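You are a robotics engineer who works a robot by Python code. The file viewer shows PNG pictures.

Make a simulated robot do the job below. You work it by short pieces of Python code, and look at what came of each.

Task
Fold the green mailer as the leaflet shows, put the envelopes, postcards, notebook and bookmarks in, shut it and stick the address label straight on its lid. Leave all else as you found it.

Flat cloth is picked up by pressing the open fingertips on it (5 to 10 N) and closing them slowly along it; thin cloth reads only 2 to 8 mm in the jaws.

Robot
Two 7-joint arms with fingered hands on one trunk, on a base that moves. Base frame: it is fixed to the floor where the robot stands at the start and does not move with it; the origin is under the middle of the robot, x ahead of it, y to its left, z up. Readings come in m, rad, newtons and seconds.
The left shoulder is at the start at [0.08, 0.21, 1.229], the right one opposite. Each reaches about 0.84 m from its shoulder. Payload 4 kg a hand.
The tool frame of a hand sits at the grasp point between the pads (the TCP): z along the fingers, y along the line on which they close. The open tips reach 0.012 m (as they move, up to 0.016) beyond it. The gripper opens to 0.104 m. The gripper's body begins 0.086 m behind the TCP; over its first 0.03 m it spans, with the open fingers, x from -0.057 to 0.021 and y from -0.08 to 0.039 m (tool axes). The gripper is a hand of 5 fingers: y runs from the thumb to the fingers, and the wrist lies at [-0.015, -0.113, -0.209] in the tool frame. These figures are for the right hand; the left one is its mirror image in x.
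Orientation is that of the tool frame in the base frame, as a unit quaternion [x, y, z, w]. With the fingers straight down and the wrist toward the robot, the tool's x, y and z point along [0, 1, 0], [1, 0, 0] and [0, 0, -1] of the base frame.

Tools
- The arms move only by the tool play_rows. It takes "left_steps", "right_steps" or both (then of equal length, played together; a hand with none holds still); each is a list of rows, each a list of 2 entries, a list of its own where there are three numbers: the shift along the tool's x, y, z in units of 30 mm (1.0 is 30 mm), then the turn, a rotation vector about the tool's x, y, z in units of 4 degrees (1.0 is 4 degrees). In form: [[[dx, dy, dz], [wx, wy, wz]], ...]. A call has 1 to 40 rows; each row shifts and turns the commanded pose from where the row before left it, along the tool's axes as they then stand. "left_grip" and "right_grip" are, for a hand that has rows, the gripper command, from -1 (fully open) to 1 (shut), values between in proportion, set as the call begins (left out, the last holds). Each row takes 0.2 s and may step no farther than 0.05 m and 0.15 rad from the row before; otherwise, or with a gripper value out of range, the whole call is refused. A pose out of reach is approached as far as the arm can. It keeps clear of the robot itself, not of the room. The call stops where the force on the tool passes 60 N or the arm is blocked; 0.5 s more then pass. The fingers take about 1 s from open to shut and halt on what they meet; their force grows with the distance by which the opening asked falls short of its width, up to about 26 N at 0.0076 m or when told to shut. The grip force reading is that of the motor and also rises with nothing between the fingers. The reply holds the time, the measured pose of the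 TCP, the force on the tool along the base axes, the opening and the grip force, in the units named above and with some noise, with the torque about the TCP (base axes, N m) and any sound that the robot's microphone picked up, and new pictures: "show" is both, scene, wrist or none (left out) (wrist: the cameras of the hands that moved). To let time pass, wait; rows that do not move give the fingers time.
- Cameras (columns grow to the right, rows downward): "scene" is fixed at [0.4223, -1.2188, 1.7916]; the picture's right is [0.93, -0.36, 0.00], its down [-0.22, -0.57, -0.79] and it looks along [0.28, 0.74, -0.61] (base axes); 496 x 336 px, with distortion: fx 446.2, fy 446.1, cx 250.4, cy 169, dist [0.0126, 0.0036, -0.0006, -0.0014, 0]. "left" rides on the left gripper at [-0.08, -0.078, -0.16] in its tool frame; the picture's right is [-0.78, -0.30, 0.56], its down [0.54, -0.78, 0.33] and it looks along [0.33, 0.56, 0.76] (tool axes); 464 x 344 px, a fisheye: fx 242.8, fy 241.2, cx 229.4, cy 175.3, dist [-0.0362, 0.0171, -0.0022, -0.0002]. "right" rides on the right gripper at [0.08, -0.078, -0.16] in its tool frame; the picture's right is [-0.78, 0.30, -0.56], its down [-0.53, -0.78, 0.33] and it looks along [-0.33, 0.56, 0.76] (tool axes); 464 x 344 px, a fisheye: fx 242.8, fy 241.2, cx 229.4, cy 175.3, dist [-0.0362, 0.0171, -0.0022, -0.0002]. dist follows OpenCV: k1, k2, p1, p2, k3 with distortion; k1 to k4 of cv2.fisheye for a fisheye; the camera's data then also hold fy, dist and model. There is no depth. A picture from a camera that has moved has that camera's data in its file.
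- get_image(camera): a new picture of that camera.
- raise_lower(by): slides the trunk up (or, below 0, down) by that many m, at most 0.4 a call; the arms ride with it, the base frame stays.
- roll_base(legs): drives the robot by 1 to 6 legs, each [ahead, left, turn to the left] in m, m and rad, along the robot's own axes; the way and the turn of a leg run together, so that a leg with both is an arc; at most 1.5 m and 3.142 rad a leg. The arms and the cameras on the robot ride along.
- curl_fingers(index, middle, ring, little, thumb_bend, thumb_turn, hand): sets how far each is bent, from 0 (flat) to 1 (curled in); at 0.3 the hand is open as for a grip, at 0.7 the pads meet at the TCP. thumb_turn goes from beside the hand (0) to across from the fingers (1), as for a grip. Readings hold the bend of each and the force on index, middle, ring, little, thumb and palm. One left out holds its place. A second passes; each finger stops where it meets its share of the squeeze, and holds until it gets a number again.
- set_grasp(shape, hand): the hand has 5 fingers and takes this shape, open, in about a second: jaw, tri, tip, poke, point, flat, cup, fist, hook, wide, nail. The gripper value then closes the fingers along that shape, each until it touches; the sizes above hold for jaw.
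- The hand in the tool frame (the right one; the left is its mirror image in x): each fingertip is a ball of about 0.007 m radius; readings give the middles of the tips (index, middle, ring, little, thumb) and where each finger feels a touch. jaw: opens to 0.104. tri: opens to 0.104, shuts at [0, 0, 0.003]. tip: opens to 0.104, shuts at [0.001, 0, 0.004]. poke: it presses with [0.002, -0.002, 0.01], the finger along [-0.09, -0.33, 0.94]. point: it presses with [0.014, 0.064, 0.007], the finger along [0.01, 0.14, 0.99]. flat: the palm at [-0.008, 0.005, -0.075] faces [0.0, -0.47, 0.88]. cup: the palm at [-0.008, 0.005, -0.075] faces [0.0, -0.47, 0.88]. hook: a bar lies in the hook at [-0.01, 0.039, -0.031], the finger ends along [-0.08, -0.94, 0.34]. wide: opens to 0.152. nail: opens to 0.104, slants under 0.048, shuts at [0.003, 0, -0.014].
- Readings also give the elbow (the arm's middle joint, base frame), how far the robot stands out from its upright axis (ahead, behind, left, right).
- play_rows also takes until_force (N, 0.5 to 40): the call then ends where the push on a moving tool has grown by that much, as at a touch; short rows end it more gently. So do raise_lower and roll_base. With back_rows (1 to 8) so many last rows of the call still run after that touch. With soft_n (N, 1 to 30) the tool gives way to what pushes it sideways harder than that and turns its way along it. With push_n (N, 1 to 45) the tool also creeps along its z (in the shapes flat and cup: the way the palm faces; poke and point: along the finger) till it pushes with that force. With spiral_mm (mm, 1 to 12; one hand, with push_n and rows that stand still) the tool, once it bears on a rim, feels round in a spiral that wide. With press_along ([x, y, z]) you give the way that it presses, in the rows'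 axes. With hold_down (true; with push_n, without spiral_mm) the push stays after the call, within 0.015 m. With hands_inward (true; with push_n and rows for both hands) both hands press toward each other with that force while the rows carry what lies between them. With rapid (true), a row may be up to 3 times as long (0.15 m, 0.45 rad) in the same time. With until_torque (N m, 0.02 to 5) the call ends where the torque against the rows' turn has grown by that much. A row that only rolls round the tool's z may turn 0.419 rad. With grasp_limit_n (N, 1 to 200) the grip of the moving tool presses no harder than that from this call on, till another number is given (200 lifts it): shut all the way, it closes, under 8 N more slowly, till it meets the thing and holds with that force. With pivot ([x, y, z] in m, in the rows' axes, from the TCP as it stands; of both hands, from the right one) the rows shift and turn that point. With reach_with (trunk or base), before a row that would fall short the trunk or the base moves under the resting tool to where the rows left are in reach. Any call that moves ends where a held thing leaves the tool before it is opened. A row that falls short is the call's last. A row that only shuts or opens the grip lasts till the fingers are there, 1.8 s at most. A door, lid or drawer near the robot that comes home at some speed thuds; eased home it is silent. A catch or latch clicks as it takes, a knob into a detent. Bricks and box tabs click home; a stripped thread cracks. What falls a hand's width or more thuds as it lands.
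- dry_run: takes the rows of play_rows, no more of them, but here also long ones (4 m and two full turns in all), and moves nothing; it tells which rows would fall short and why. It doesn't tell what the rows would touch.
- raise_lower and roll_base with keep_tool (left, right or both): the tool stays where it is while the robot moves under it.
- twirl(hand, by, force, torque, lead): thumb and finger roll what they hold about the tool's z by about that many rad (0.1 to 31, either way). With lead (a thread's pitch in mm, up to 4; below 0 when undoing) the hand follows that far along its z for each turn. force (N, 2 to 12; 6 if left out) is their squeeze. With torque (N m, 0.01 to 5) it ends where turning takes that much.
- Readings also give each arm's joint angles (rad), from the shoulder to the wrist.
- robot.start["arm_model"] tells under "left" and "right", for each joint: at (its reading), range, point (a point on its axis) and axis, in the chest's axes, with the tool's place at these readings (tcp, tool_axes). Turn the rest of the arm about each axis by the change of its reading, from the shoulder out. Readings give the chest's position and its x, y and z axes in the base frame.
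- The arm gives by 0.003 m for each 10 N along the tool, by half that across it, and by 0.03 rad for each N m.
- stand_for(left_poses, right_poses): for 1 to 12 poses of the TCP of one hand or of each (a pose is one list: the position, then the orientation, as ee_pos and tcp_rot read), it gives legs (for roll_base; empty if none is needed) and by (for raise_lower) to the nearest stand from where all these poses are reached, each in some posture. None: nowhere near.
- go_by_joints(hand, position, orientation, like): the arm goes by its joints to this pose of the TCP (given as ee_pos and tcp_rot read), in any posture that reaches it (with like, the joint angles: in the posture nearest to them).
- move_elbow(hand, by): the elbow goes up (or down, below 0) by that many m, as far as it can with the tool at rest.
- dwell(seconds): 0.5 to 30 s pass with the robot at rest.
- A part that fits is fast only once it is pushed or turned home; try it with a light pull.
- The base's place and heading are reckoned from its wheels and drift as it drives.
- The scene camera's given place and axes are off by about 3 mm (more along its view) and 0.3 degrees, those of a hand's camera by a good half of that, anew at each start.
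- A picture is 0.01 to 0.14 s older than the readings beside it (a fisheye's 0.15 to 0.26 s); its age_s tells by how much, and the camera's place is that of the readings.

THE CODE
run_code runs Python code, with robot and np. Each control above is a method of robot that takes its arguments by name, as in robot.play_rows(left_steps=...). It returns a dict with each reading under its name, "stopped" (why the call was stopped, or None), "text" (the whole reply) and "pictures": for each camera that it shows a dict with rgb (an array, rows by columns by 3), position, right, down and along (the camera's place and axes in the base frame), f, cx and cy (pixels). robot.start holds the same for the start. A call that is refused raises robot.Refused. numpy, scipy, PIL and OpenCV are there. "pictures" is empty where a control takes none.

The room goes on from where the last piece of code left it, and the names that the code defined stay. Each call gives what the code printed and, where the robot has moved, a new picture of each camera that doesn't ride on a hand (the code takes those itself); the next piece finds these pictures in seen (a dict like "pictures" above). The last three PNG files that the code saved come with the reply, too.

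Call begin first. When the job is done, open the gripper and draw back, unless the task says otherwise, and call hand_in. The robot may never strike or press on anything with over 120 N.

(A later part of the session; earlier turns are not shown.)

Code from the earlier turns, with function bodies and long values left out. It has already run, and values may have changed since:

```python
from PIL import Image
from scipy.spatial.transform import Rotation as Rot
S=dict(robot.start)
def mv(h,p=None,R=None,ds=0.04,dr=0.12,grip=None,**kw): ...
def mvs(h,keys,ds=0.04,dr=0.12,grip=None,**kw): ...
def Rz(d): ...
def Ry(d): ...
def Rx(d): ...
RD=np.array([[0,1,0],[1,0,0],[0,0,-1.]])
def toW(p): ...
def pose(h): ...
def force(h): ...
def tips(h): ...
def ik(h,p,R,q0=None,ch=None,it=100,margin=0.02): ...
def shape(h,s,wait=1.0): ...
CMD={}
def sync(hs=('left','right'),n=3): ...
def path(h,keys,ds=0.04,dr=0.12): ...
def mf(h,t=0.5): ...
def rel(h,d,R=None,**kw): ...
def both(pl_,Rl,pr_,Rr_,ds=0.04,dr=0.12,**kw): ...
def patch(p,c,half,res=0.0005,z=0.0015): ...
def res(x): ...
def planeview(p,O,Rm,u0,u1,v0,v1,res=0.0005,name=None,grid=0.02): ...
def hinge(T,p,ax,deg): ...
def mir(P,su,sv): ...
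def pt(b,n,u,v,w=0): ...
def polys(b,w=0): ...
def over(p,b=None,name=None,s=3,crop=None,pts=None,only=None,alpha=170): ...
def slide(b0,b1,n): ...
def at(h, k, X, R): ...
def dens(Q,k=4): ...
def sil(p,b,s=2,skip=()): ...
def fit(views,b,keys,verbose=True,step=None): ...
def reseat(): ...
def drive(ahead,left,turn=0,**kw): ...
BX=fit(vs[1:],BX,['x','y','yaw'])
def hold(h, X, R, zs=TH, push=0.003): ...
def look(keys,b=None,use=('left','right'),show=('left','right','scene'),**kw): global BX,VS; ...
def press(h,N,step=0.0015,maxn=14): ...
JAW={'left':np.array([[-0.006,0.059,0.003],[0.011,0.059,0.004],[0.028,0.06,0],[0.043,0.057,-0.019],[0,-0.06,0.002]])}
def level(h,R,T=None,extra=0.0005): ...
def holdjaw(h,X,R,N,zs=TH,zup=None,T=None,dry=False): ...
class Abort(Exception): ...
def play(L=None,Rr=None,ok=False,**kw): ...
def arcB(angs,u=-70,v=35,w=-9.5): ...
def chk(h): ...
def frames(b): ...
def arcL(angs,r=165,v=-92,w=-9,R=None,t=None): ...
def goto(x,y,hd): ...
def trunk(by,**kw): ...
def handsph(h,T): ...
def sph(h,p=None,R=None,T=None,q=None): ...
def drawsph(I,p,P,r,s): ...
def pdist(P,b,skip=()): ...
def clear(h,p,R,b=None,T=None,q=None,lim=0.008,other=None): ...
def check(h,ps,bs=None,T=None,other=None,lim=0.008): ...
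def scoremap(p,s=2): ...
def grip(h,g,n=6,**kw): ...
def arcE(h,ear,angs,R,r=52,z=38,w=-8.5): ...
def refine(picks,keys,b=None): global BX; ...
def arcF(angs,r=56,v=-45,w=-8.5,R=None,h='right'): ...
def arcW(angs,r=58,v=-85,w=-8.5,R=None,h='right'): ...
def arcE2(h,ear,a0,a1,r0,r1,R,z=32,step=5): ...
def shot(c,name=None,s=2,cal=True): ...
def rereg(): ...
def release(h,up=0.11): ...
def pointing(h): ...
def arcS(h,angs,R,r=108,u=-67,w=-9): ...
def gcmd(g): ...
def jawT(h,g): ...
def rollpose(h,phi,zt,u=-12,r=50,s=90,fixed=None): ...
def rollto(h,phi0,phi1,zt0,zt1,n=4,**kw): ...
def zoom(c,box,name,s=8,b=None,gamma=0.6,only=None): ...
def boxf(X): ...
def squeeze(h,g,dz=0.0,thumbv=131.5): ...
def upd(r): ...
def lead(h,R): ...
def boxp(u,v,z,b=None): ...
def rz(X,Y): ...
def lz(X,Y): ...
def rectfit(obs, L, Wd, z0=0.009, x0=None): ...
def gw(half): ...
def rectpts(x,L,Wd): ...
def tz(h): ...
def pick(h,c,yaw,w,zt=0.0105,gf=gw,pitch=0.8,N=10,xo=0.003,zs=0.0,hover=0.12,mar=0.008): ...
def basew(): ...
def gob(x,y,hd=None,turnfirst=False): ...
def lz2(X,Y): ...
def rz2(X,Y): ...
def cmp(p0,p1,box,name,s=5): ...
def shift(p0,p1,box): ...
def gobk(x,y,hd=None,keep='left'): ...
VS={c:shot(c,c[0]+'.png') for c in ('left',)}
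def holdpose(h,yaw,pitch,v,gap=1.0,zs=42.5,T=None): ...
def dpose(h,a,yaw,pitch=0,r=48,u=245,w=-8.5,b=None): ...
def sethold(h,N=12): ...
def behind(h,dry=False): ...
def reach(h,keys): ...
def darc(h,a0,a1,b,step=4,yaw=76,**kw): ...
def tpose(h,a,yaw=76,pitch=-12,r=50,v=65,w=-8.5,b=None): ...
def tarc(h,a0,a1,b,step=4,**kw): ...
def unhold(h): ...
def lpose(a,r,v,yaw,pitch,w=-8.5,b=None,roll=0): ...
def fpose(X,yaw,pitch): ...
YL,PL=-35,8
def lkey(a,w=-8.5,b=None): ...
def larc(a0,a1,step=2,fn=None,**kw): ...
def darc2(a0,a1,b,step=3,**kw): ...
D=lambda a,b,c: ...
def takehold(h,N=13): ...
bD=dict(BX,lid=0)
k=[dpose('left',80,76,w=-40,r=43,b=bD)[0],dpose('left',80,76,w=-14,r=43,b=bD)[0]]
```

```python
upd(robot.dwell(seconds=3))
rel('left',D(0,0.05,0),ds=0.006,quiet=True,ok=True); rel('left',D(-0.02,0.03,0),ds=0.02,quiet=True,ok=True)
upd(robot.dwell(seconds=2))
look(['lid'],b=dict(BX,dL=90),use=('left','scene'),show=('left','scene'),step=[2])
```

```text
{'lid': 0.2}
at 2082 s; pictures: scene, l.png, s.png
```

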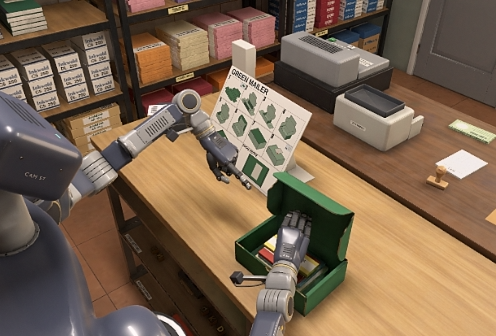

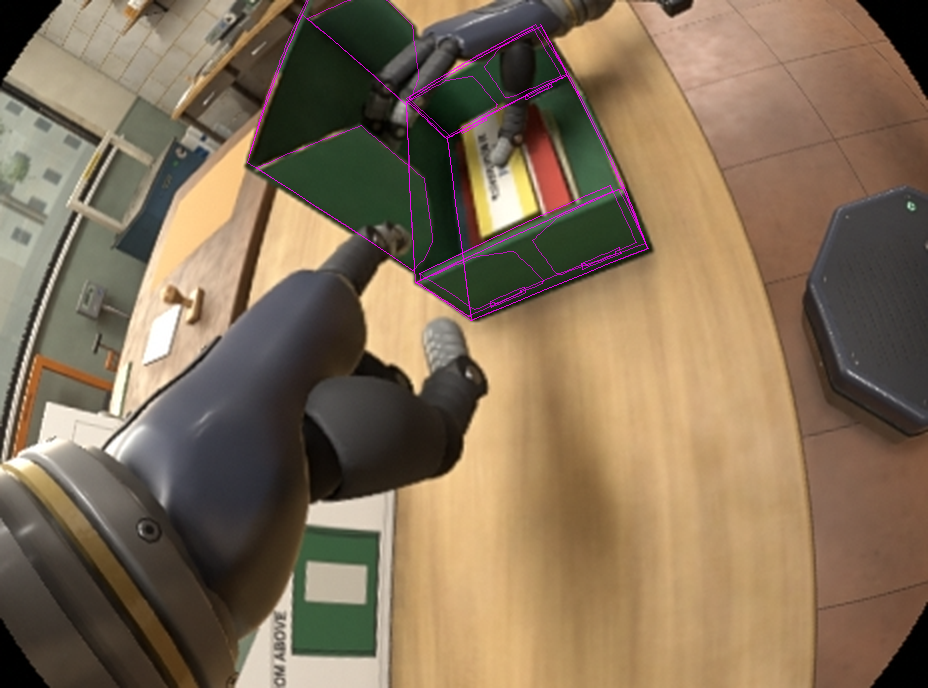

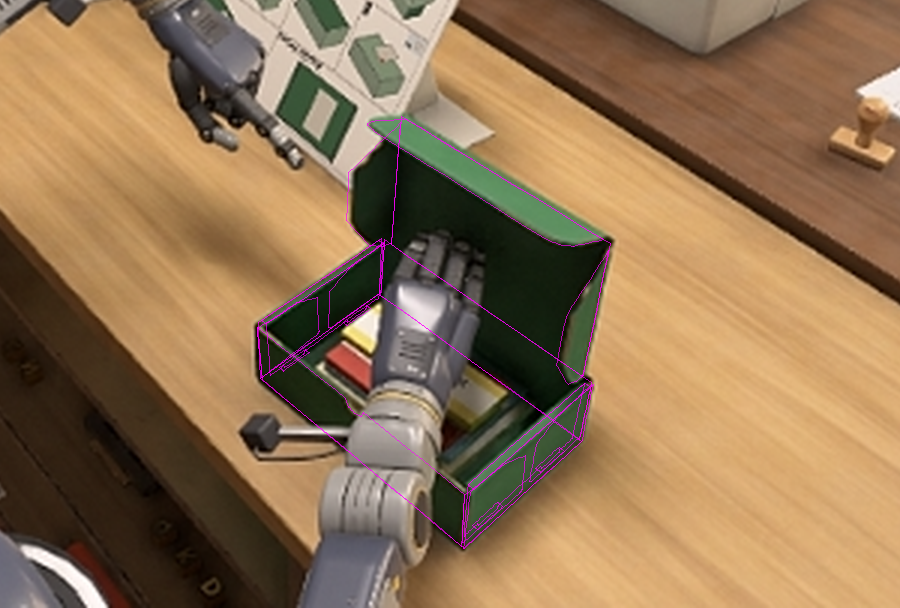

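```python
BX.update(dL=91)
unhold('right'); mv('right',boxp(-80,-240,200),Rz(45)@RD,quiet=True); pointing('right')
look(['x','y','yaw','lid'],use=('left','right','scene'),show=(),step=[.002,.002,.5,2])
takehold('left',N=11)
look(['x','y','yaw','lid'],use=('right','scene'),show=(),step=[.002,.002,.5,2])
bD=dict(BX,lid=0)
k=[dpose('right',80,76,w=-50,r=43,b=bD)[0],dpose('right',80,76,w=-14,r=43,b=bD)[0]]
assert reach('right',k+[dpose('right',120,76,r=43,b=bD)[0]])
mvs('right',k,ds=0.015,quiet=True); chk('right')
darc('right',78,105,bD,r=43,step=3); darc('right',105,118,bD,r=43,step=2)
look(['lid'],b=dict(BX,dR=117),use=('right','scene'),show=(),step=[2]); over(VS['right'],BX,'a.png',2)
upd(robot.dwell(seconds=3))
rel('right',D(0,-0.05,0),ds=0.006,quiet=True,ok=True); rel('right',D(-0.02,-0.03,0),ds=0.02,quiet=True,ok=True)
upd(robot.dwell(seconds=2))
look(['x','y','yaw','lid'],b=dict(BX,dR=90),use=('right','scene'),show=('right','scene'),step=[.002,.002,.5,2])
```

```text
[0.0, 1.0, 1.0, 1.0, 0.98, 0.87]
{'x': 0.1313, 'y': -0.0974, 'yaw': -0.6, 'lid': -0.2}
resync left [ 0.0016  0.0012 -0.0026]
press left [ 0.1569 -0.1257  0.106 ] [ 1.3454 -1.4284 11.37  ] [0.1, 0.0, 0.1, 0.1, 11.0, 0.0]
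[[54.2, -51.8, 152.5], [63.6, -37.0, 151.5], [69.8, -21.1, 155.0], [61.5, 1.5, 162.8], [-1.8, -12.4, 56.6]]
{'x': 0.1328, 'y': -0.0954, 'yaw': -1.8, 'lid': -0.7}
resync right [-0.0015  0.0023  0.001 ]
105 None [ 0.2 -1.3 -0.6] [1.7, 0.0, 0.1, 0.0, 0.0, 0.0] [-0.2  0.3 10.3] [0.0, 0.0, 0.0, 0.1, 10.8, 0.0] [  38.2 -103.6  175.3]
118 None [-0.8 -1.6 -0. ] [1.4, 0.0, 0.0, 0.0, 0.0, 0.0] [ 0.8 -0.9  5.8] [0.0, 0.0, 0.0, 0.0, 6.0, 0.0] [ 37.3 -92.3 177.1]
{'lid': -2.0}
{'x': 0.1329, 'y': -0.0952, 'yaw': -2.0, 'lid': -1.0}
at 2148 s; pictures: scene, a.png, r.png, s.png
```

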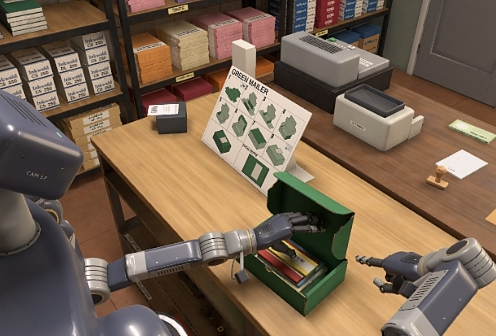

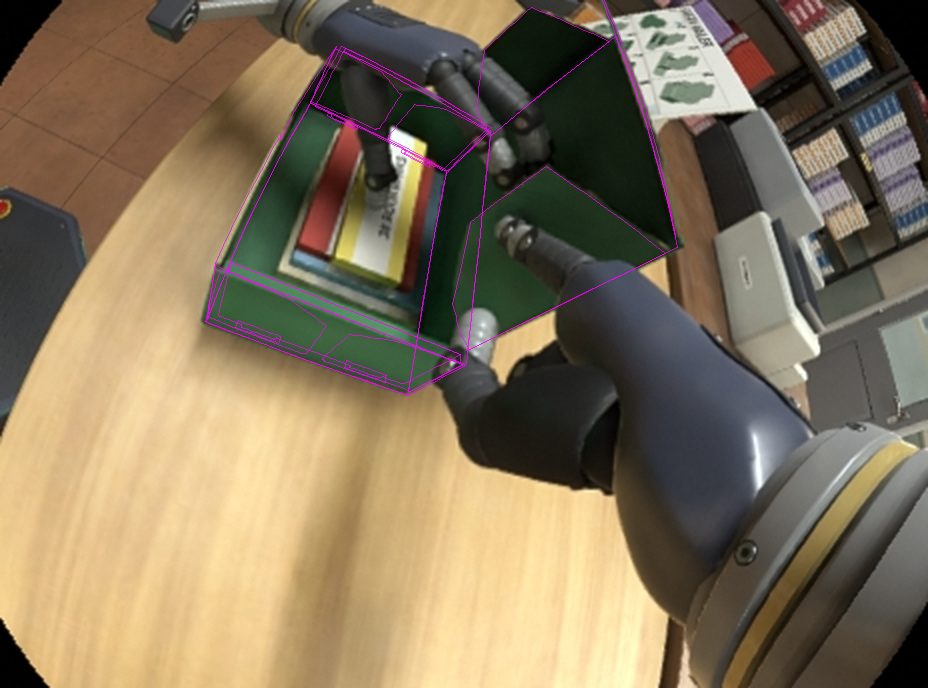

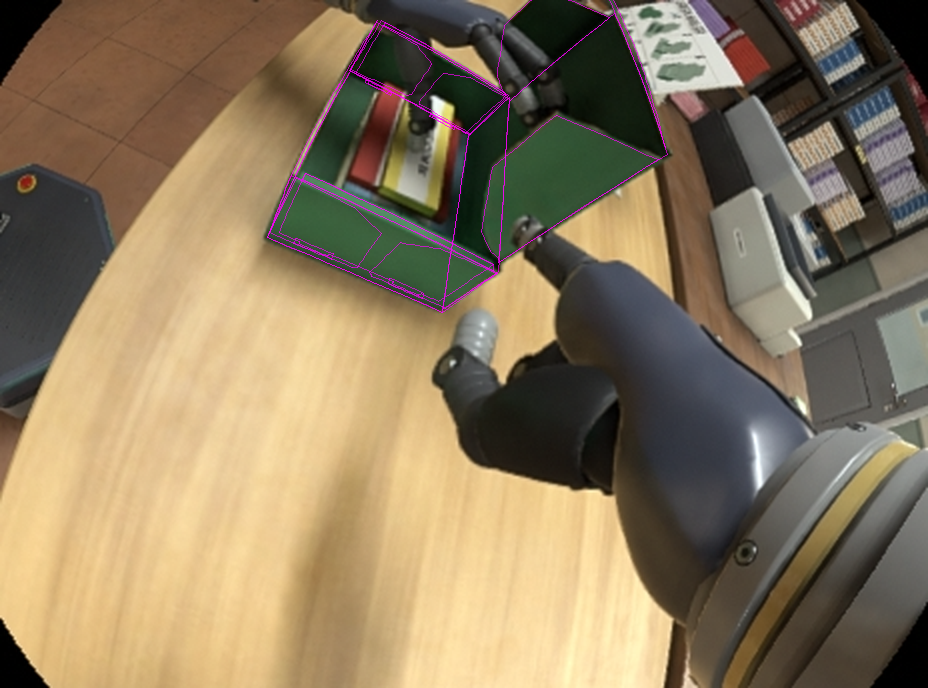

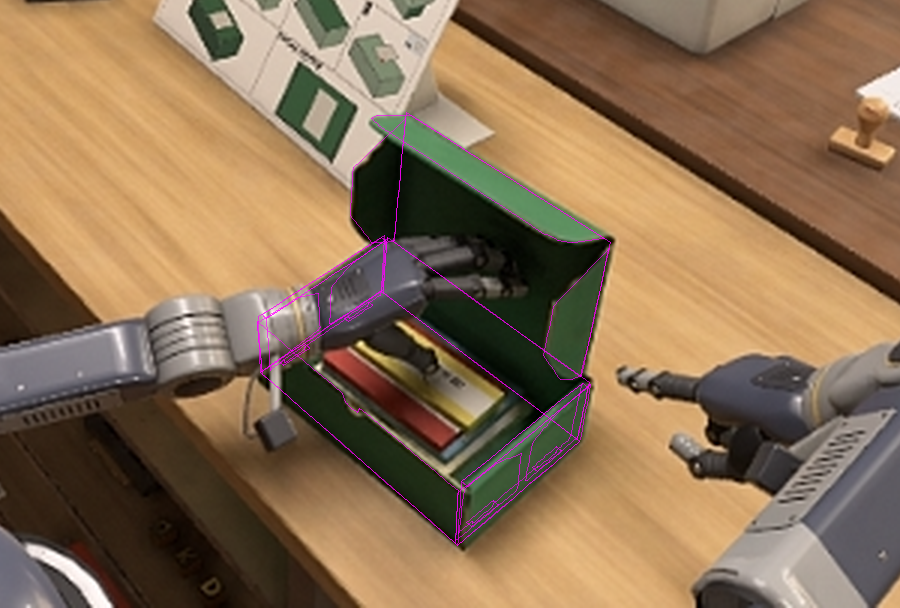

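```python
unhold('left'); mv('left',boxp(-110,150,170),Rz(-35)@RD,quiet=True)
mv('right',boxp(-20,-260,190),Rz(60)@RD,quiet=True)
shape('left','point',0); shape('right','point',2)
gob(-0.425,-0.068)
look(['x','y','yaw','lid','tuck'],use=('left','right'),show=('left',),step=[.003,.003,.5,2,3]); rereg()
TPL=np.array(S['left_fingertips']); TPR=np.array(S['right_fingertips']); print(TPL[0],TPR[0])
def lpose(a,r,v,yaw,pitch,w=-9.0,b=None,roll=0):
    bb=dict(b or BX,lid=a); R=Rz(BX['yaw']+yaw)@Ry(-pitch)@Rx(roll)@RD
    return (at('right',TPR[0],pt(bb,'lid',150+r,v,w),R),R),bb
def lkey(a,w=-9.0,b=None):
    return lpose(a,np.interp(a,[0,30,60],[132,112,70]),np.interp(a,[0,30,60],[-88,-74,-55]),np.interp(a,[0,30,62],[85,85,85]),np.interp(a,[0,30,60],[25,18,10]),w,b=b,roll=np.interp(a,[0,30,60],[0,0,0]))
L=[lkey(-1,-20)]+[lkey(a) for a in [0,10,20,30,40,50,60,75,91]]
check('right',[l[0] for l in L],[l[1] for l in L],TPR,lim=0.012)
```

```text
t=2164.4 stop=None
  l p=[0.0566 0.0561 0.1707] F=[ 1.1  0.7 -0.1] w=0.0002 ff=[0.0, 0.1, 0.0, 0.0, 0.0, 0.0]
  r p=[ 0.1411 -0.358   0.1888] F=[ 0.3  1.1 -0.7] w=0.0002 ff=[0.0, 0.0, 0.0, 0.1, 0.1, 0.0]
  extra {'stops so far': '1, the hardest at 62 N'}
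(array([-0.4243, -0.0633]), np.float64(-3.629266491504147)) [-0.4217 -0.0656  0.3684] [0.647, 0.27, 0.427, 0.518]
{'x': 0.1307, 'y': -0.0967, 'yaw': -1.3, 'lid': -2.2, 'tuck': 68.2}
{'x': 0.1306, 'y': -0.0966, 'yaw': -0.6}
[-0.0138  0.0634 -0.0002] [0.0134 0.0594 0.0029]
0 ik 0.012 lid:th=9 dR:th=9 tuck:f0=10 lid:f0=10
1 ik 0.002 lid:f0=-0 tuck:f0=-0 lid:th=5 dR:th=5 dR:f0=6 tuck:th=11
2  dR:th=-0 lid:th=-0 lid:f0=1 tuck:f0=4 tuck:th=8 dR:f0=10
3  dR:th=-1 lid:th=-1 lid:f0=1 tuck:th=8 tuck:f0=10
4  lid:f0=1 lid:th=2 dR:th=2 tuck:th=12
5  lid:f0=1 lid:th=7 dR:th=8
6  lid:f0=1 lid:th=12
7  lid:f0=1
8  lid:f0=1
9  lid:f0=1
at 2166 s; pictures: scene, l.png
```

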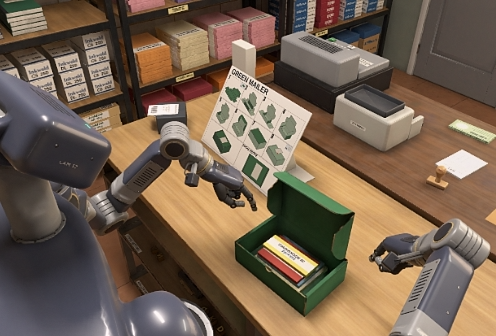

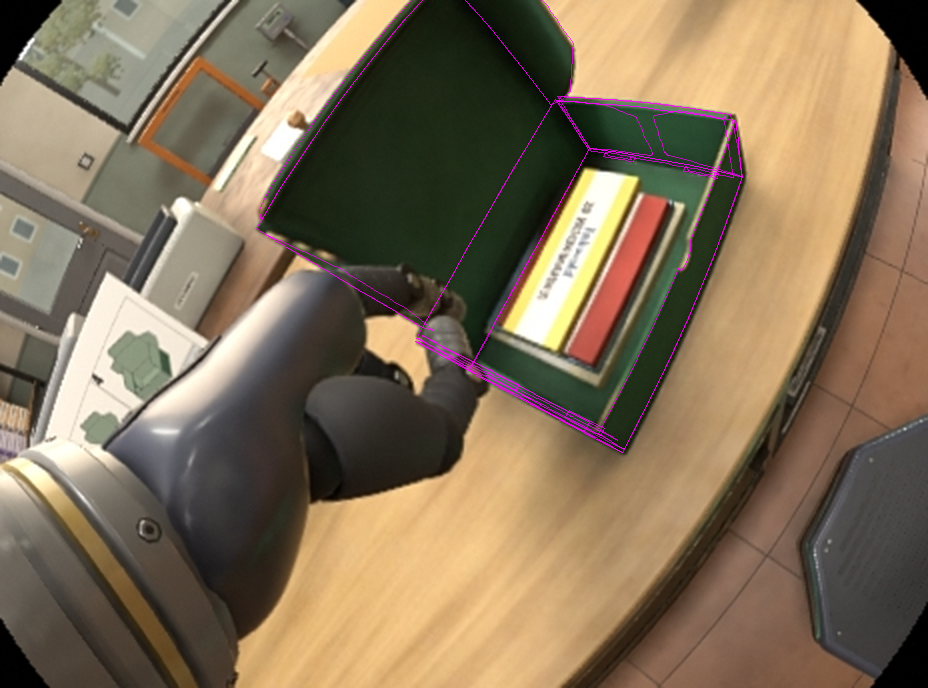

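```python
mv('left',boxp(-140,150,170),Rz(-35)@RD,quiet=True)
gob(-0.39,-0.075)
look(['x','y','yaw','lid'],use=('left','right'),show=(),step=[.003,.003,.5,2]); rereg()
def lkey(a,w=-9.0,b=None):
    return lpose(a,np.interp(a,[0,30,60],[134,112,70]),np.interp(a,[0,30,60],[-90,-74,-55]),np.interp(a,[0,30,62],[92,95,90]),np.interp(a,[0,30,60],[20,12,8]),w,b=b)
L=[lkey(BX['lid'],-19)]+[lkey(a) for a in [0,10,20,30,40,50,60,75,91]]
TPL[0]=[-0.0133,0.0593,0.0032]
kl=[fpose(boxp(-115,40,130),YL,PL),fpose(boxp(-112,-72,100),YL,PL),fpose(boxp(-100,-72,60),YL,PL),fpose(boxp(-92,-72,60),YL,PL)]
print(reach('left',kl)); check('left',kl,T=TPL,lim=0.012)
q,e=ik('left',*kl[-1]); oth=sph('left',*kl[-1],TPL,q)
check('right',[l[0] for l in L],[l[1] for l in L],TPR,oth,lim=0.012)
kr=[lpose(BX['lid'],134,-165,85,15,w=-15)[0],L[0][0]]
check('right',path('right',kr,ds=0.02),T=TPR,lim=0.012); print(reach('right',kr+[l[0] for l in L]))
```

```text
t=2168.2 stop=None
  l p=[0.031  0.0433 0.1699] F=[0.3 0.2 1.3] w=0.0002 ff=[0.0, 0.0, 0.1, 0.1, 0.1, 0.0]
  r p=[ 0.1737 -0.3698  0.1875] F=[-0.   0.5  1.2] w=0.0002 ff=[0.0, 0.1, 0.0, 0.1, 0.0, 0.0]
  extra {'stops so far': '1, the hardest at 62 N'}
(array([-0.3909, -0.0779]), np.float64(-3.228196034912573)) [-0.3872 -0.077   0.3685] [0.647, 0.27, 0.419, 0.518]
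{'x': 0.1311, 'y': -0.0956, 'yaw': -1.2, 'lid': -1.7}
{'x': 0.1316, 'y': -0.0962, 'yaw': -1.7}
True
0  
1  
2  F:f0=11
3  F:f0=3
0 ik 0.004 lid:f0=10 tuck:f0=10 lid:th=12
1  lid:f0=1 tuck:f0=1 lid:th=7 dR:f0=8 dR:th=9
2  lid:f0=1 lid:th=3 dR:th=4 tuck:f0=5 tuck:th=9
3  lid:f0=1 dR:th=4 lid:th=4 tuck:th=10 tuck:f0=12
4  lid:f0=1 lid:th=9 dR:th=9
5  lid:f0=1
6  lid:f0=1
7  lid:f0=1
8  lid:f0=1
9  lid:f0=1
0  
1  
2  
3  
4  
5  
6  
7  dR:f0=9 lid:f0=9
8 ik 0.004 lid:f0=10 tuck:f0=10 lid:th=12
True
at 2170 s; pictures: scene
```

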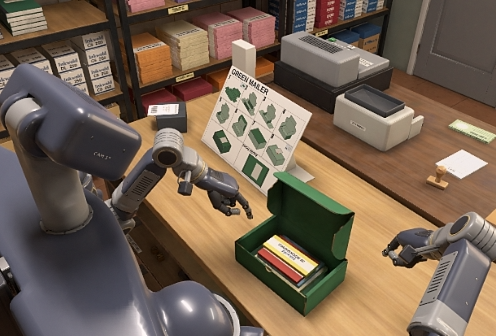

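```python
mvs('left',kl[:3],ds=0.03,quiet=True); chk('left'); mv('left',*kl[3],ds=0.003,quiet=True); print(toW(S['left_elbow']),boxf(tips('left')[0]),mf('left'))
mvs('right',kr,ds=0.02,quiet=True); chk('right')
bP=dict(BX)
for a0,a1 in [(-6,8),(8,18),(18,27),(27,35)]:
    larc(a0,a1,b=bP,step=1.5)
    if np.linalg.norm(force('right'))>7: break
look(['x','y','yaw','lid'],b=dict(BX,lid=a1-3),use=('left','right','scene'),show=('left','right','scene'),step=[.002,.002,.5,3])
```

```text
[-0.2533  0.1779  0.0761] [-93.3406 -73.8893  63.9345] [-0.9695 -0.1677  0.33  ]
8 None [ 0.5 -0.1 -0.1] [0.9, 0.0, 0.1, 0.1, 0.0, 0.1] [ 72.8 -84.  206.1] L [-1.5 -0.1  0.5] [1.6, 0.0, 0.0, 0.0, 0.0, 0.0]
18 None [0.5 0.1 1.1] [1.0, 0.0, 0.0, 0.0, 0.0, 0.0] [ 52.7 -74.7 198.3] L [-0.4  0.2 -0.9] [0.3, 0.0, 0.0, 0.0, 0.0, 0.0]
27 None [ 1.1 -0.5  1.1] [1.5, 0.0, 0.0, 0.0, 0.0, 0.0] [ 37.3 -74.2 185.1] L [-0.3 -0.1  0.7] [0.5, 0.1, 0.1, 0.0, 0.0, 0.1]
35 None [1.7 0.2 1.8] [2.3, 0.0, 0.0, 0.0, 0.0, 0.1] [ 28.5 -68.2 169.7] L [ 0.4 -0.2 -0.4] [0.3, 0.0, 0.1, 0.0, 0.0, 0.1]
{'x': 0.1293, 'y': -0.0952, 'yaw': -0.5, 'lid': 29.3}
at 2188 s; pictures: scene, l.png, r.png, s.png
```

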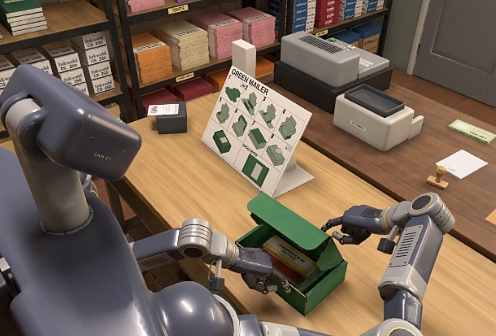

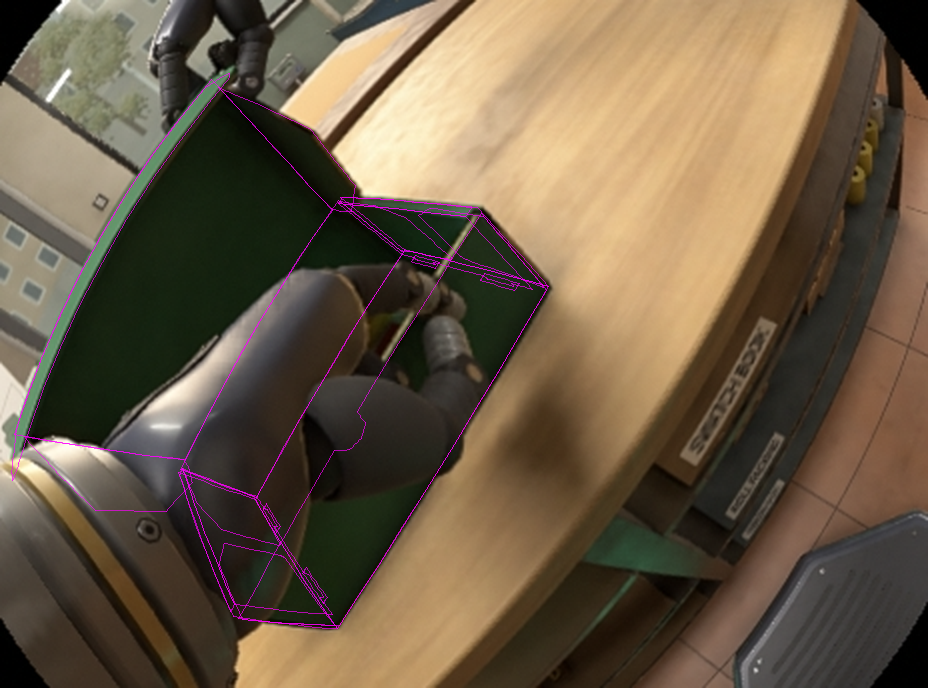

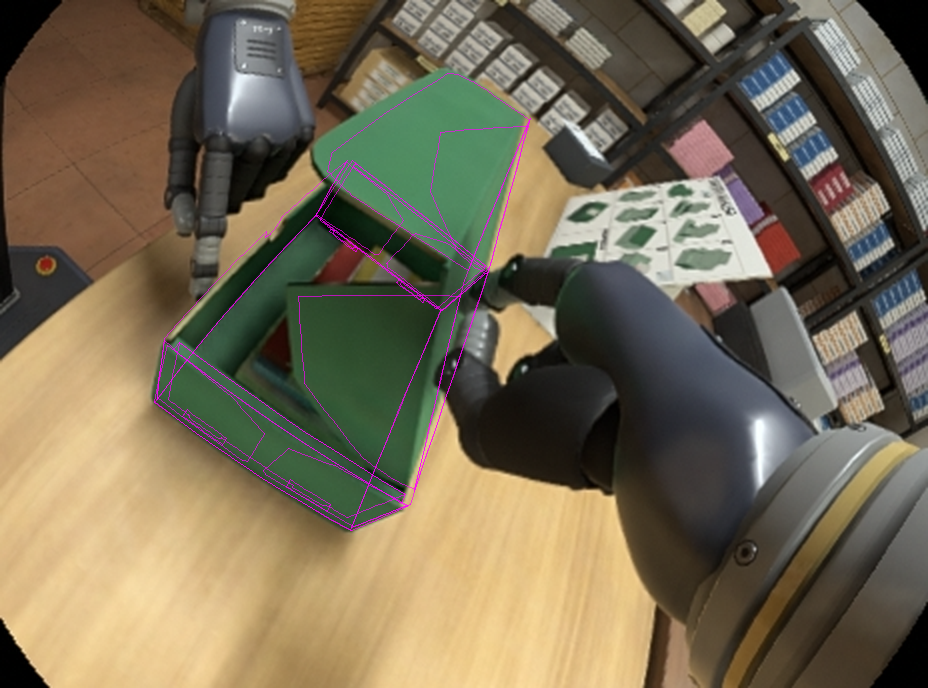

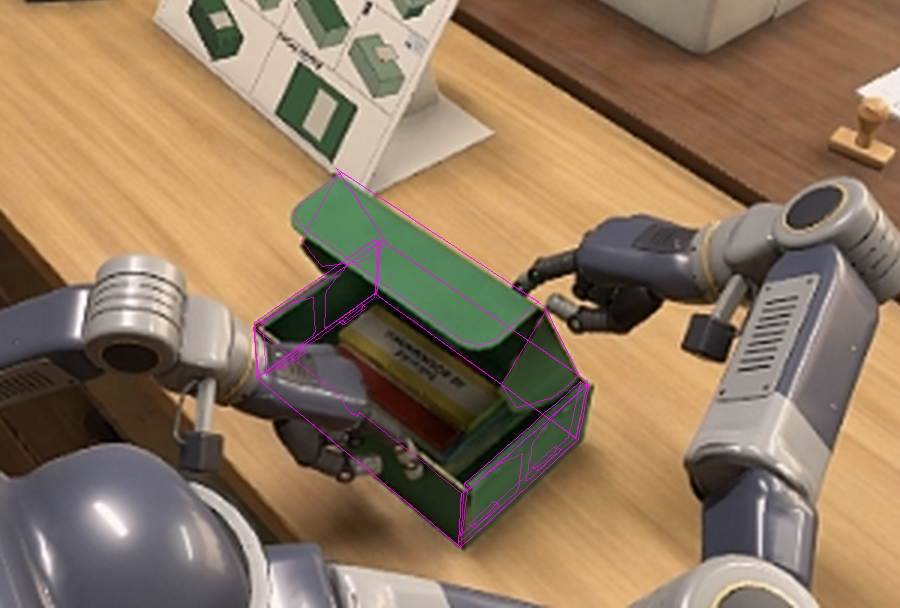

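```python
for a0,a1 in [(35,42),(42,49)]:
    larc(a0,a1,b=bP,step=1.5)
    if np.linalg.norm(force('right'))>7: break
look(['x','y','yaw','lid','tuck'],b=dict(BX,lid=a1-4),use=('left','right','scene'),show=('left','right','scene'),step=[.002,.002,.5,3,3])
```

```text
42 None [ 1.6 -1.1  2. ] [2.6, 0.1, 0.0, 0.0, 0.0, 0.1] [ 23.9 -64.8 156.7] L [ 1.2 -0.5  0.1] [0.0, 0.1, 0.0, 0.1, 0.0, 0.0]
49 None [1.3 0.3 2.9] [2.7, 0.1, 0.0, 0.1, 0.1, 0.1] [ 21.  -57.7 143. ] L [-0.3  1.4  0.1] [0.1, 0.0, 0.0, 0.0, 0.0, 0.1]
{'x': 0.1292, 'y': -0.0967, 'yaw': 0.3, 'lid': 43.2, 'tuck': 61.6}
at 2192 s; pictures: scene, l.png, r.png, s.png
```

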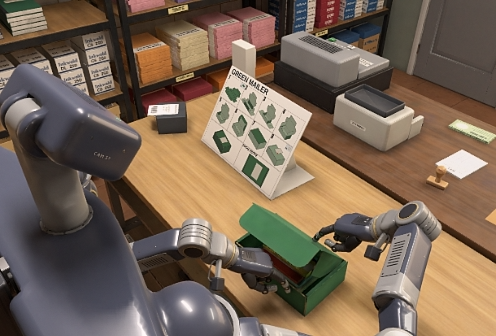

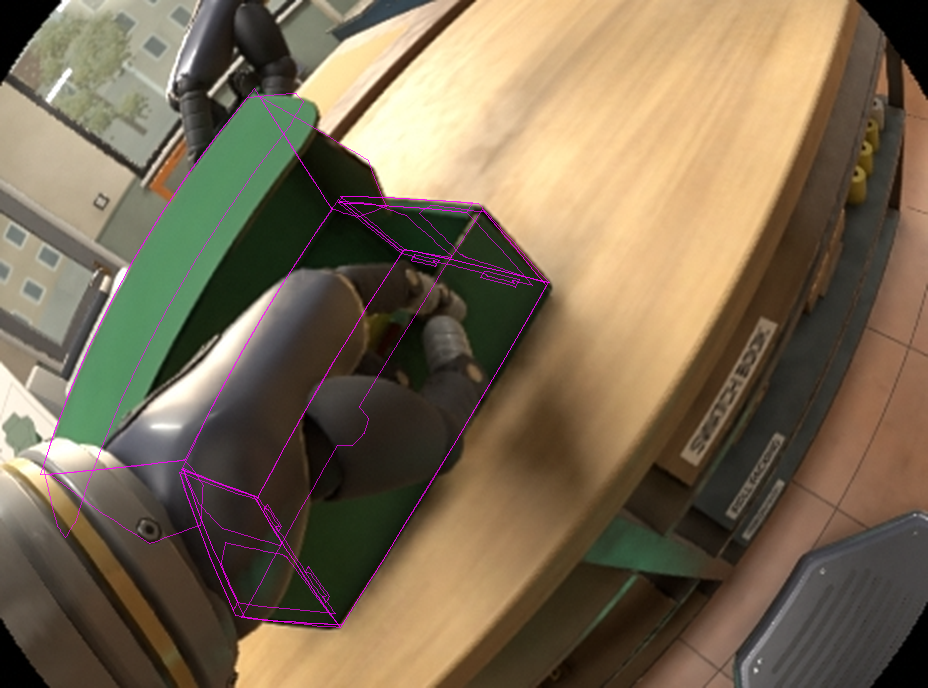

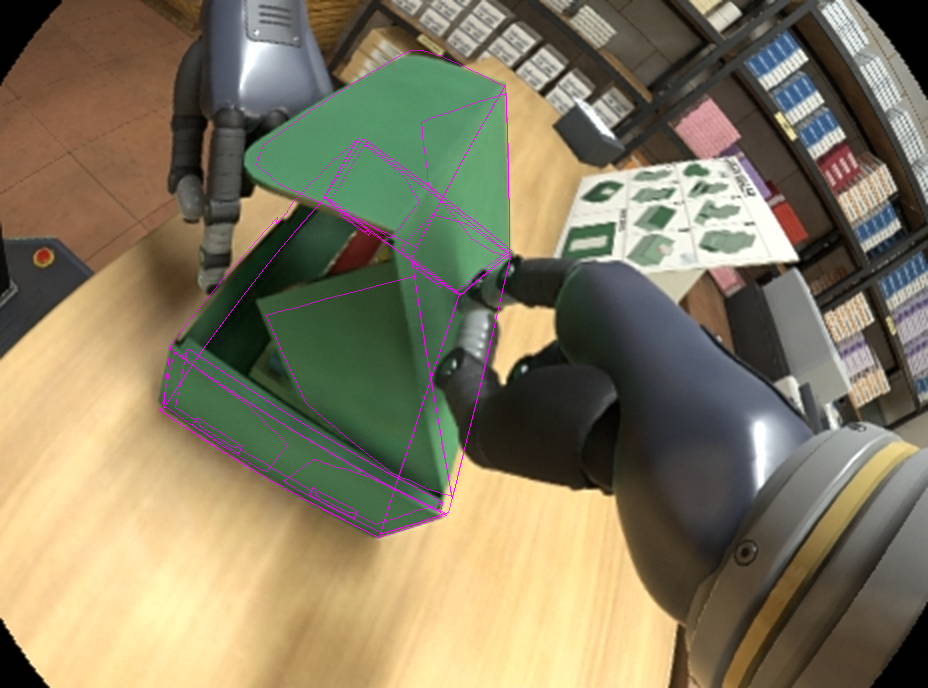

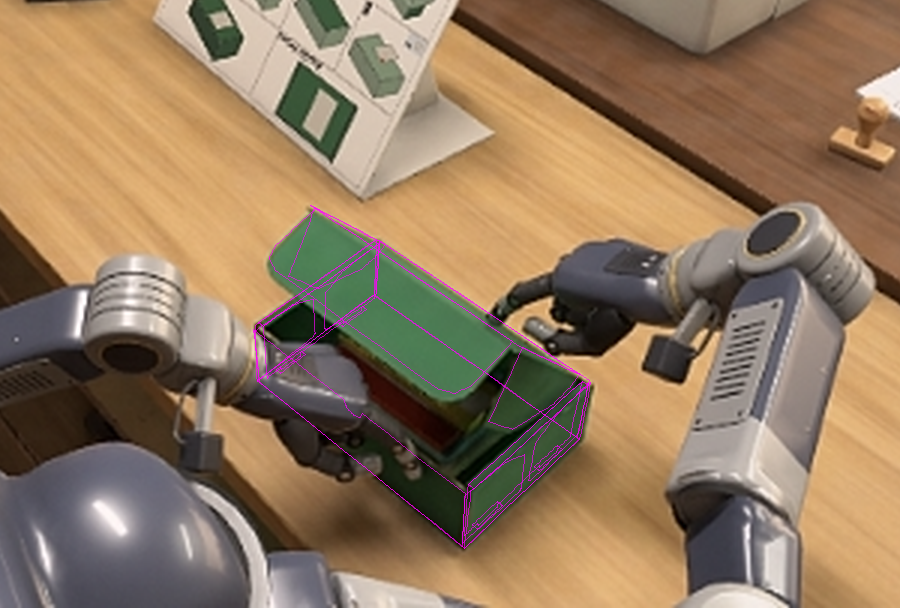

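```python
b,h=basew(); gobk(b[0]-0.07,b[1],keep='right')
print(boxf(tips('right')[0]),mf('right'))
look([],b=dict(BX,lid=47,tuck=66,yaw=-0.6),show=('left','right','scene'))
```

```text
t=2194.6 stop=None
  l p=[-0.0716 -0.1207  0.0544] F=[0.1 0.2 1. ] w=0.0960 ff=[0.0, 0.1, 0.0, 0.0, 0.1, 0.0]
  r p=[ 0.1674 -0.2169  0.1313] F=[1.8 0.2 1.7] w=0.0000 ff=[1.8, 0.0, 0.1, 0.1, 0.0, 0.1]
  extra {'right_touch': [[0.0181, 0.0682, 0.005], None, None, None, None], 'stops so far': '1, the hardest at 62 N'}
(array([-0.4602, -0.0773]), np.float64(-3.2854918144256544)) [0.701, 0.27, 0.334, 0.368] [-0.3192  0.1822  0.0777] [-0.1118 -0.3966  0.3141]
[ 21.8166 -58.1238 141.9292] [1.6286 0.3453 1.34  ]
at 2196 s; pictures: scene, l.png, r.png, s.png
```

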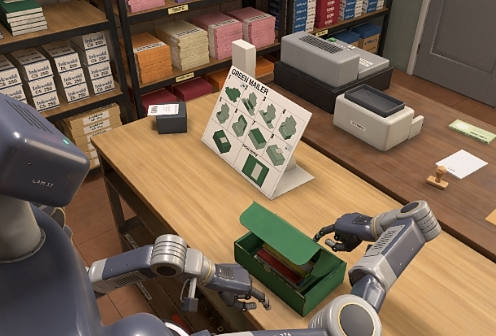

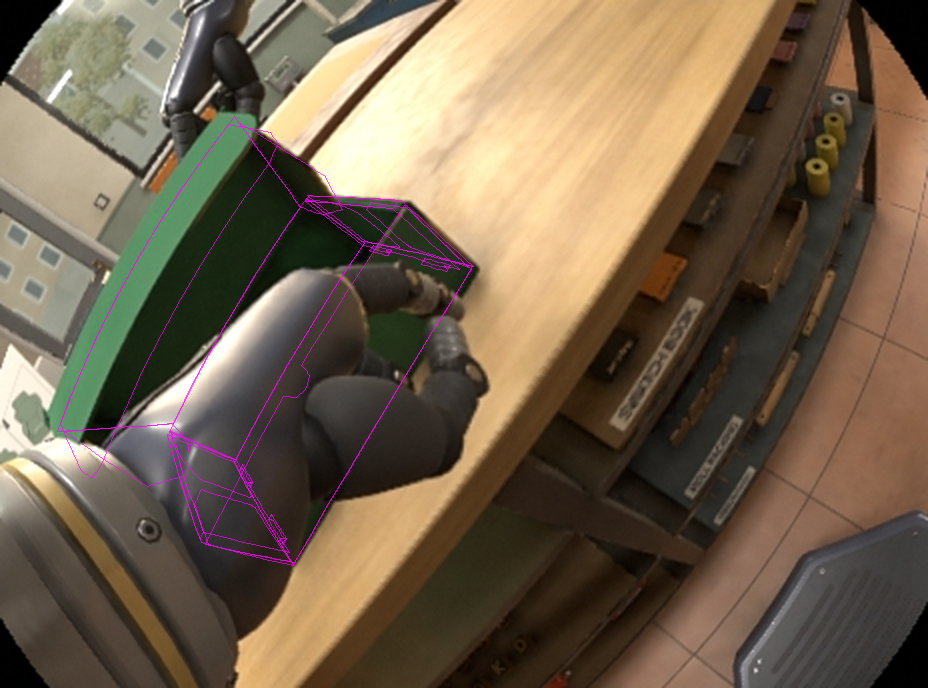

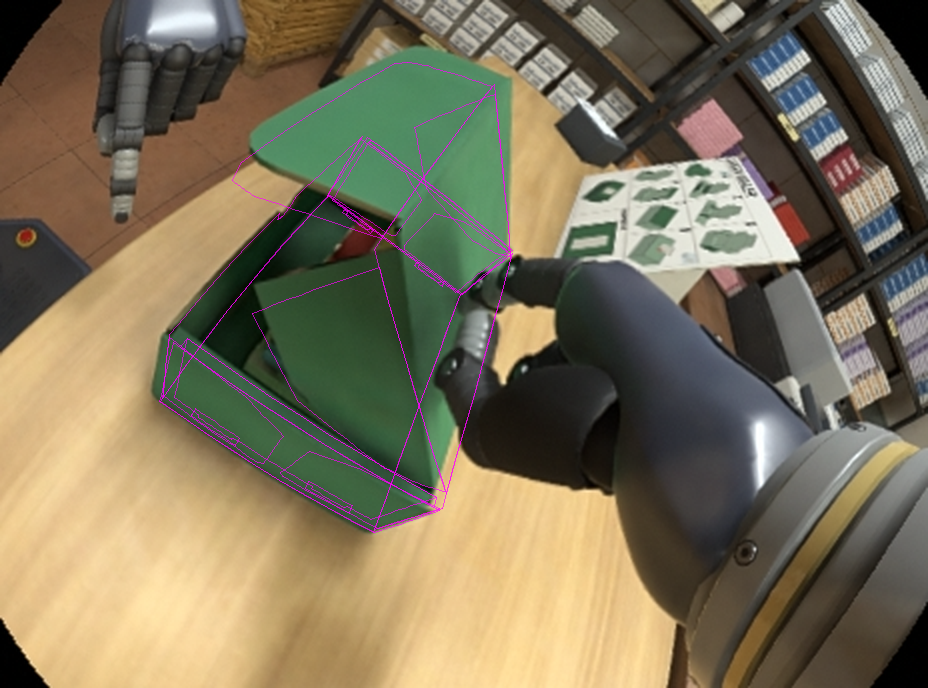

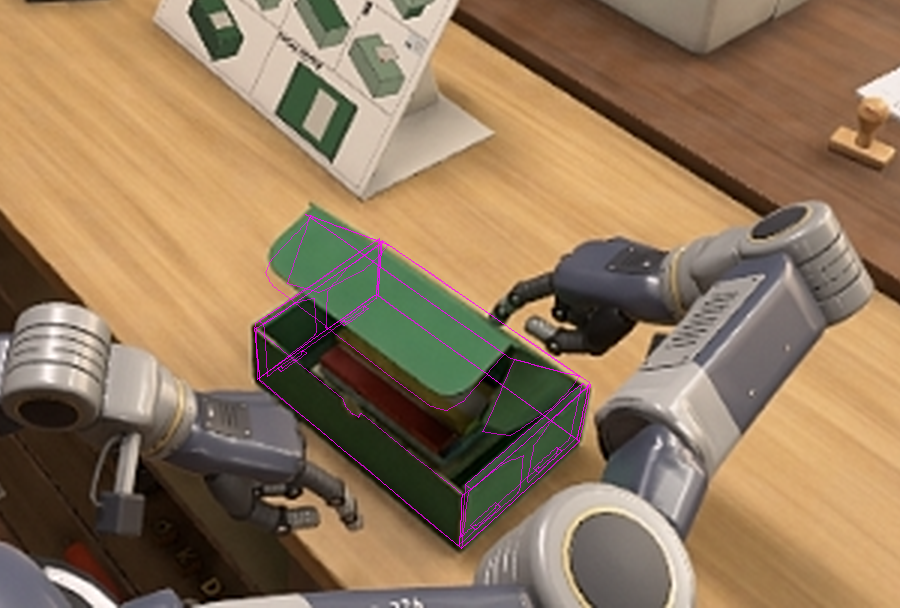

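```python
zoom('right',(130,30,540,560),'a.png',s=4,gamma=0.8)
I=Image.fromarray((255*(VS['scene']['rgb']/255.)**0.7).astype(np.uint8)).crop((225,192,355,322)).resize((1040,1040),Image.LANCZOS); I.save('c.png')
zoom('left',(30,90,500,470),'b.png',s=4,gamma=0.7)
```

```text
at 2196 s; pictures: a.png, c.png, b.png
```

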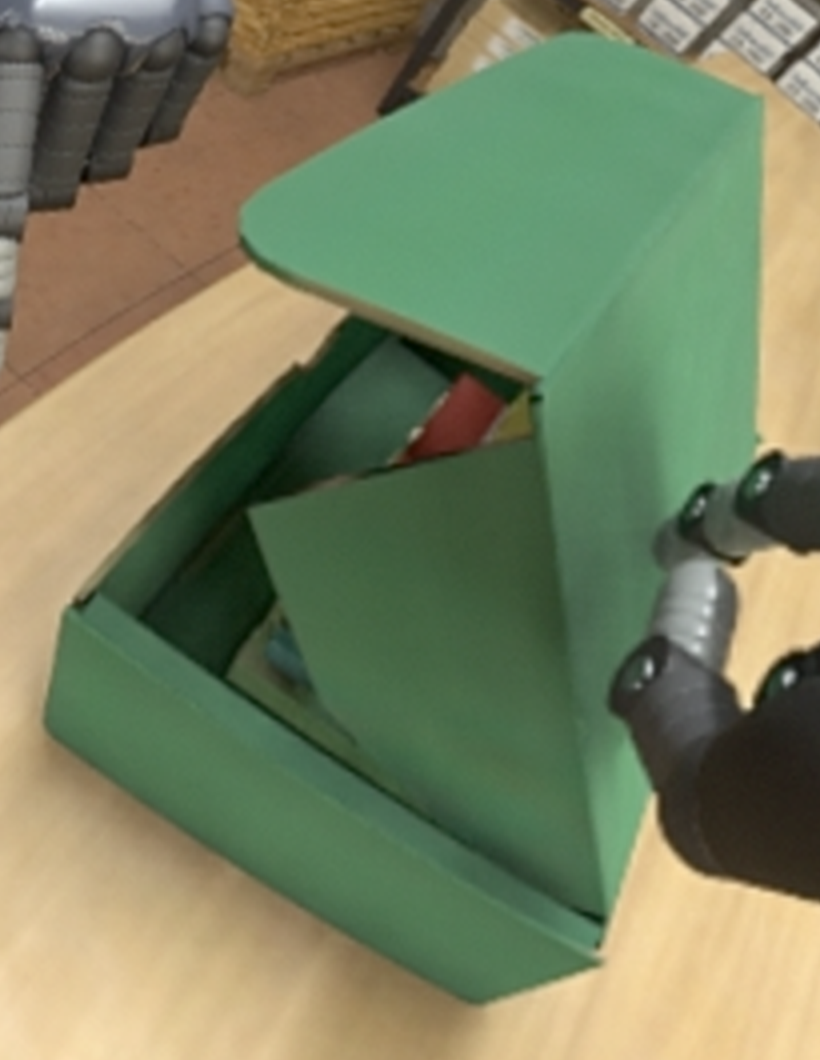

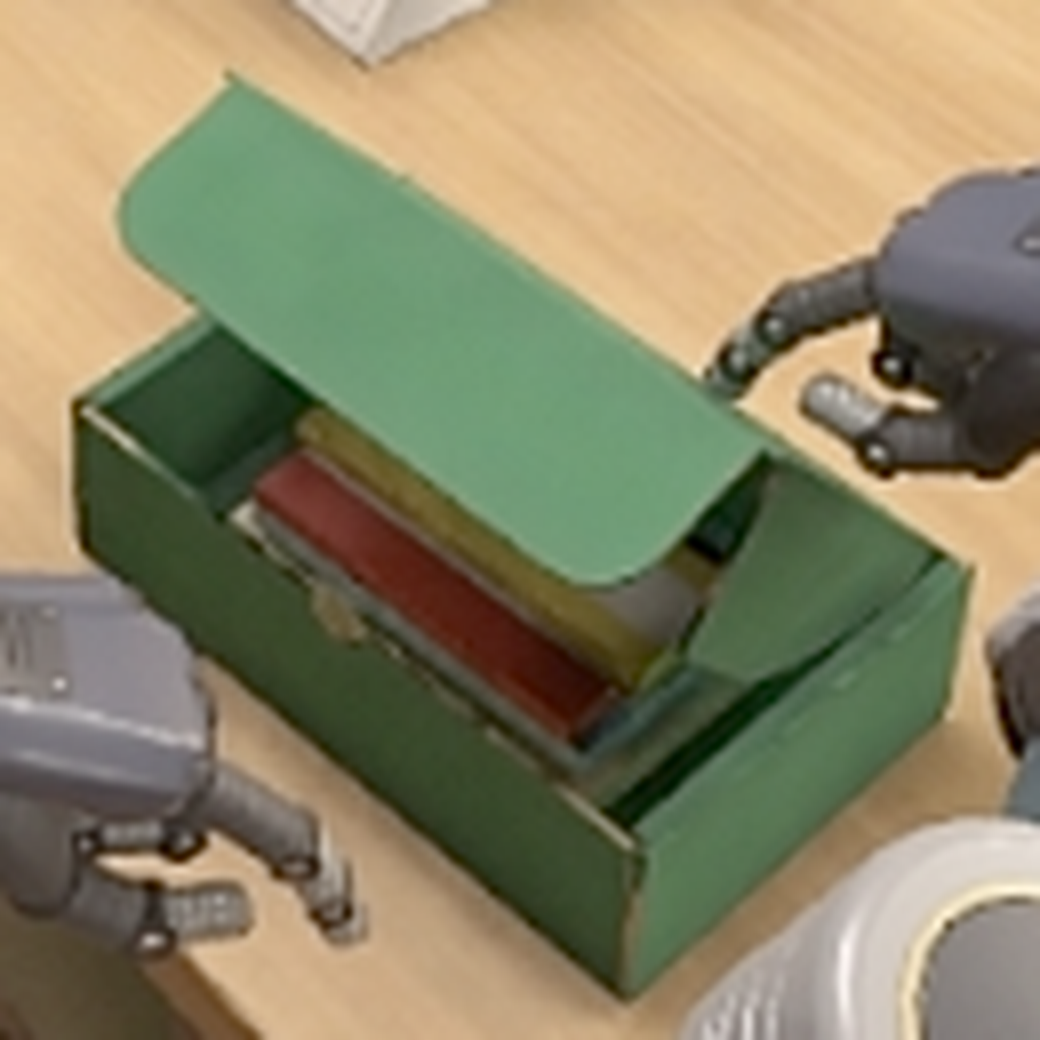

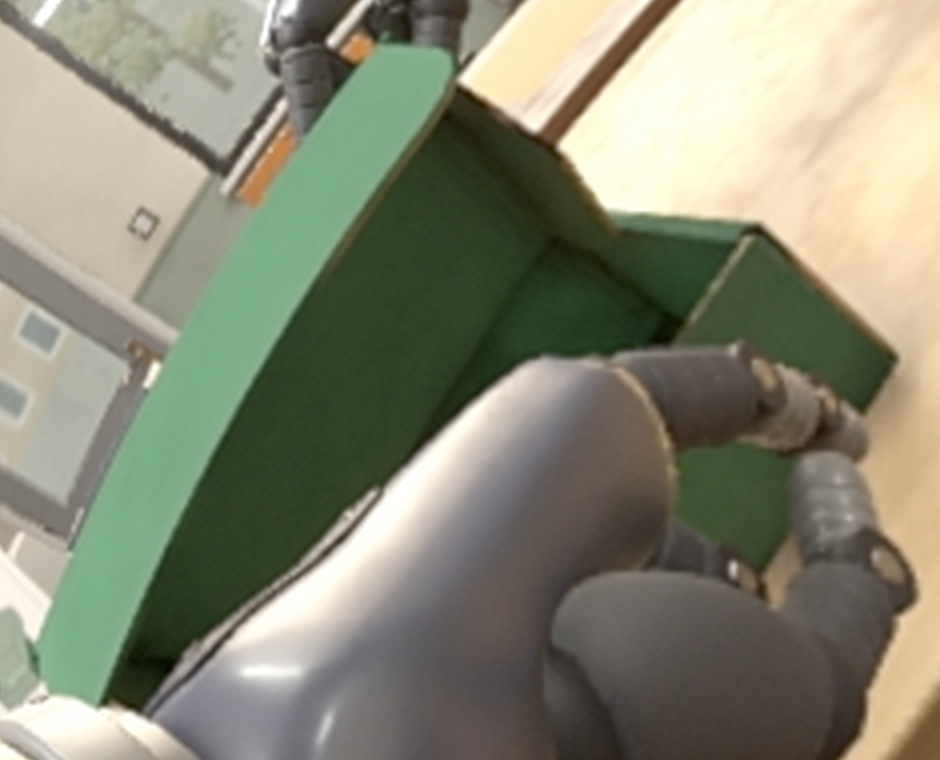

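```python
picks=[('right',(152,395),('sR',-78,-122.5,-1.35)),('right',(370,533),('sR',78,-122.5,-1.35)),('right',(432,512),('sR',78,-196,-1.35)),('right',(163,334),('sR',-78,-196,-1.35)),
('right',(170,329),('F',-150,-120,0)),('right',(254.5,285),('dR',272,-174,-1)),('right',(511.5,78.5),('lid',301,111,-1.35)),('right',(399,220),('tuck',301,-105,0)),('right',(250,147.5),('tuck',362,-100,0)),('right',(434,490),('lid',150,-111,-1.35)),
('left',(406,206),('F',-150,-120,0)),('left',(478.5,268.5),('base',-78.5,-123,-1.35)),('left',(218.5,113),('tuck',301,-105,-1.35)),('left',(257.5,122.5),('tuck',362,-100,0))]
refine(picks,['x','y','yaw','F','B','lid','tuck','dR'])
for c in ('left','right'): over(VS[c],BX,c[0]+'.png',2)
over(VS['scene'],BX,'s.png',crop=(450,400,1350,1008))
print(boxf(tips('right')[0]), (tips('right')[0]-frames(BX)['lid'][1])@frames(BX)['lid'][0]*1000)
```

```text
{'x': 0.1261, 'y': -0.0972, 'yaw': -1.5526, 'F': 89.0017, 'B': 92.2934, 'lid': 37.6242, 'tuck': 65.7459, 'dR': 92.9682} [ 0.4  0.9 -1.9  0.2 -0.8 -0.2  0.9  1.3 -1.   1.1 -0.  -0.  -0.6  0.7  0.6  1.1 -1.7 -0.3 -0.3 -0.6 -0.4  0.4  0.6  0.7 -1.8  0.5 -1.6  1.8]
[ 26.7102 -56.9758 141.9292] [232.9885 -56.9758  -6.9937]
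at 2196 s; pictures: l.png, r.png, s.png
```

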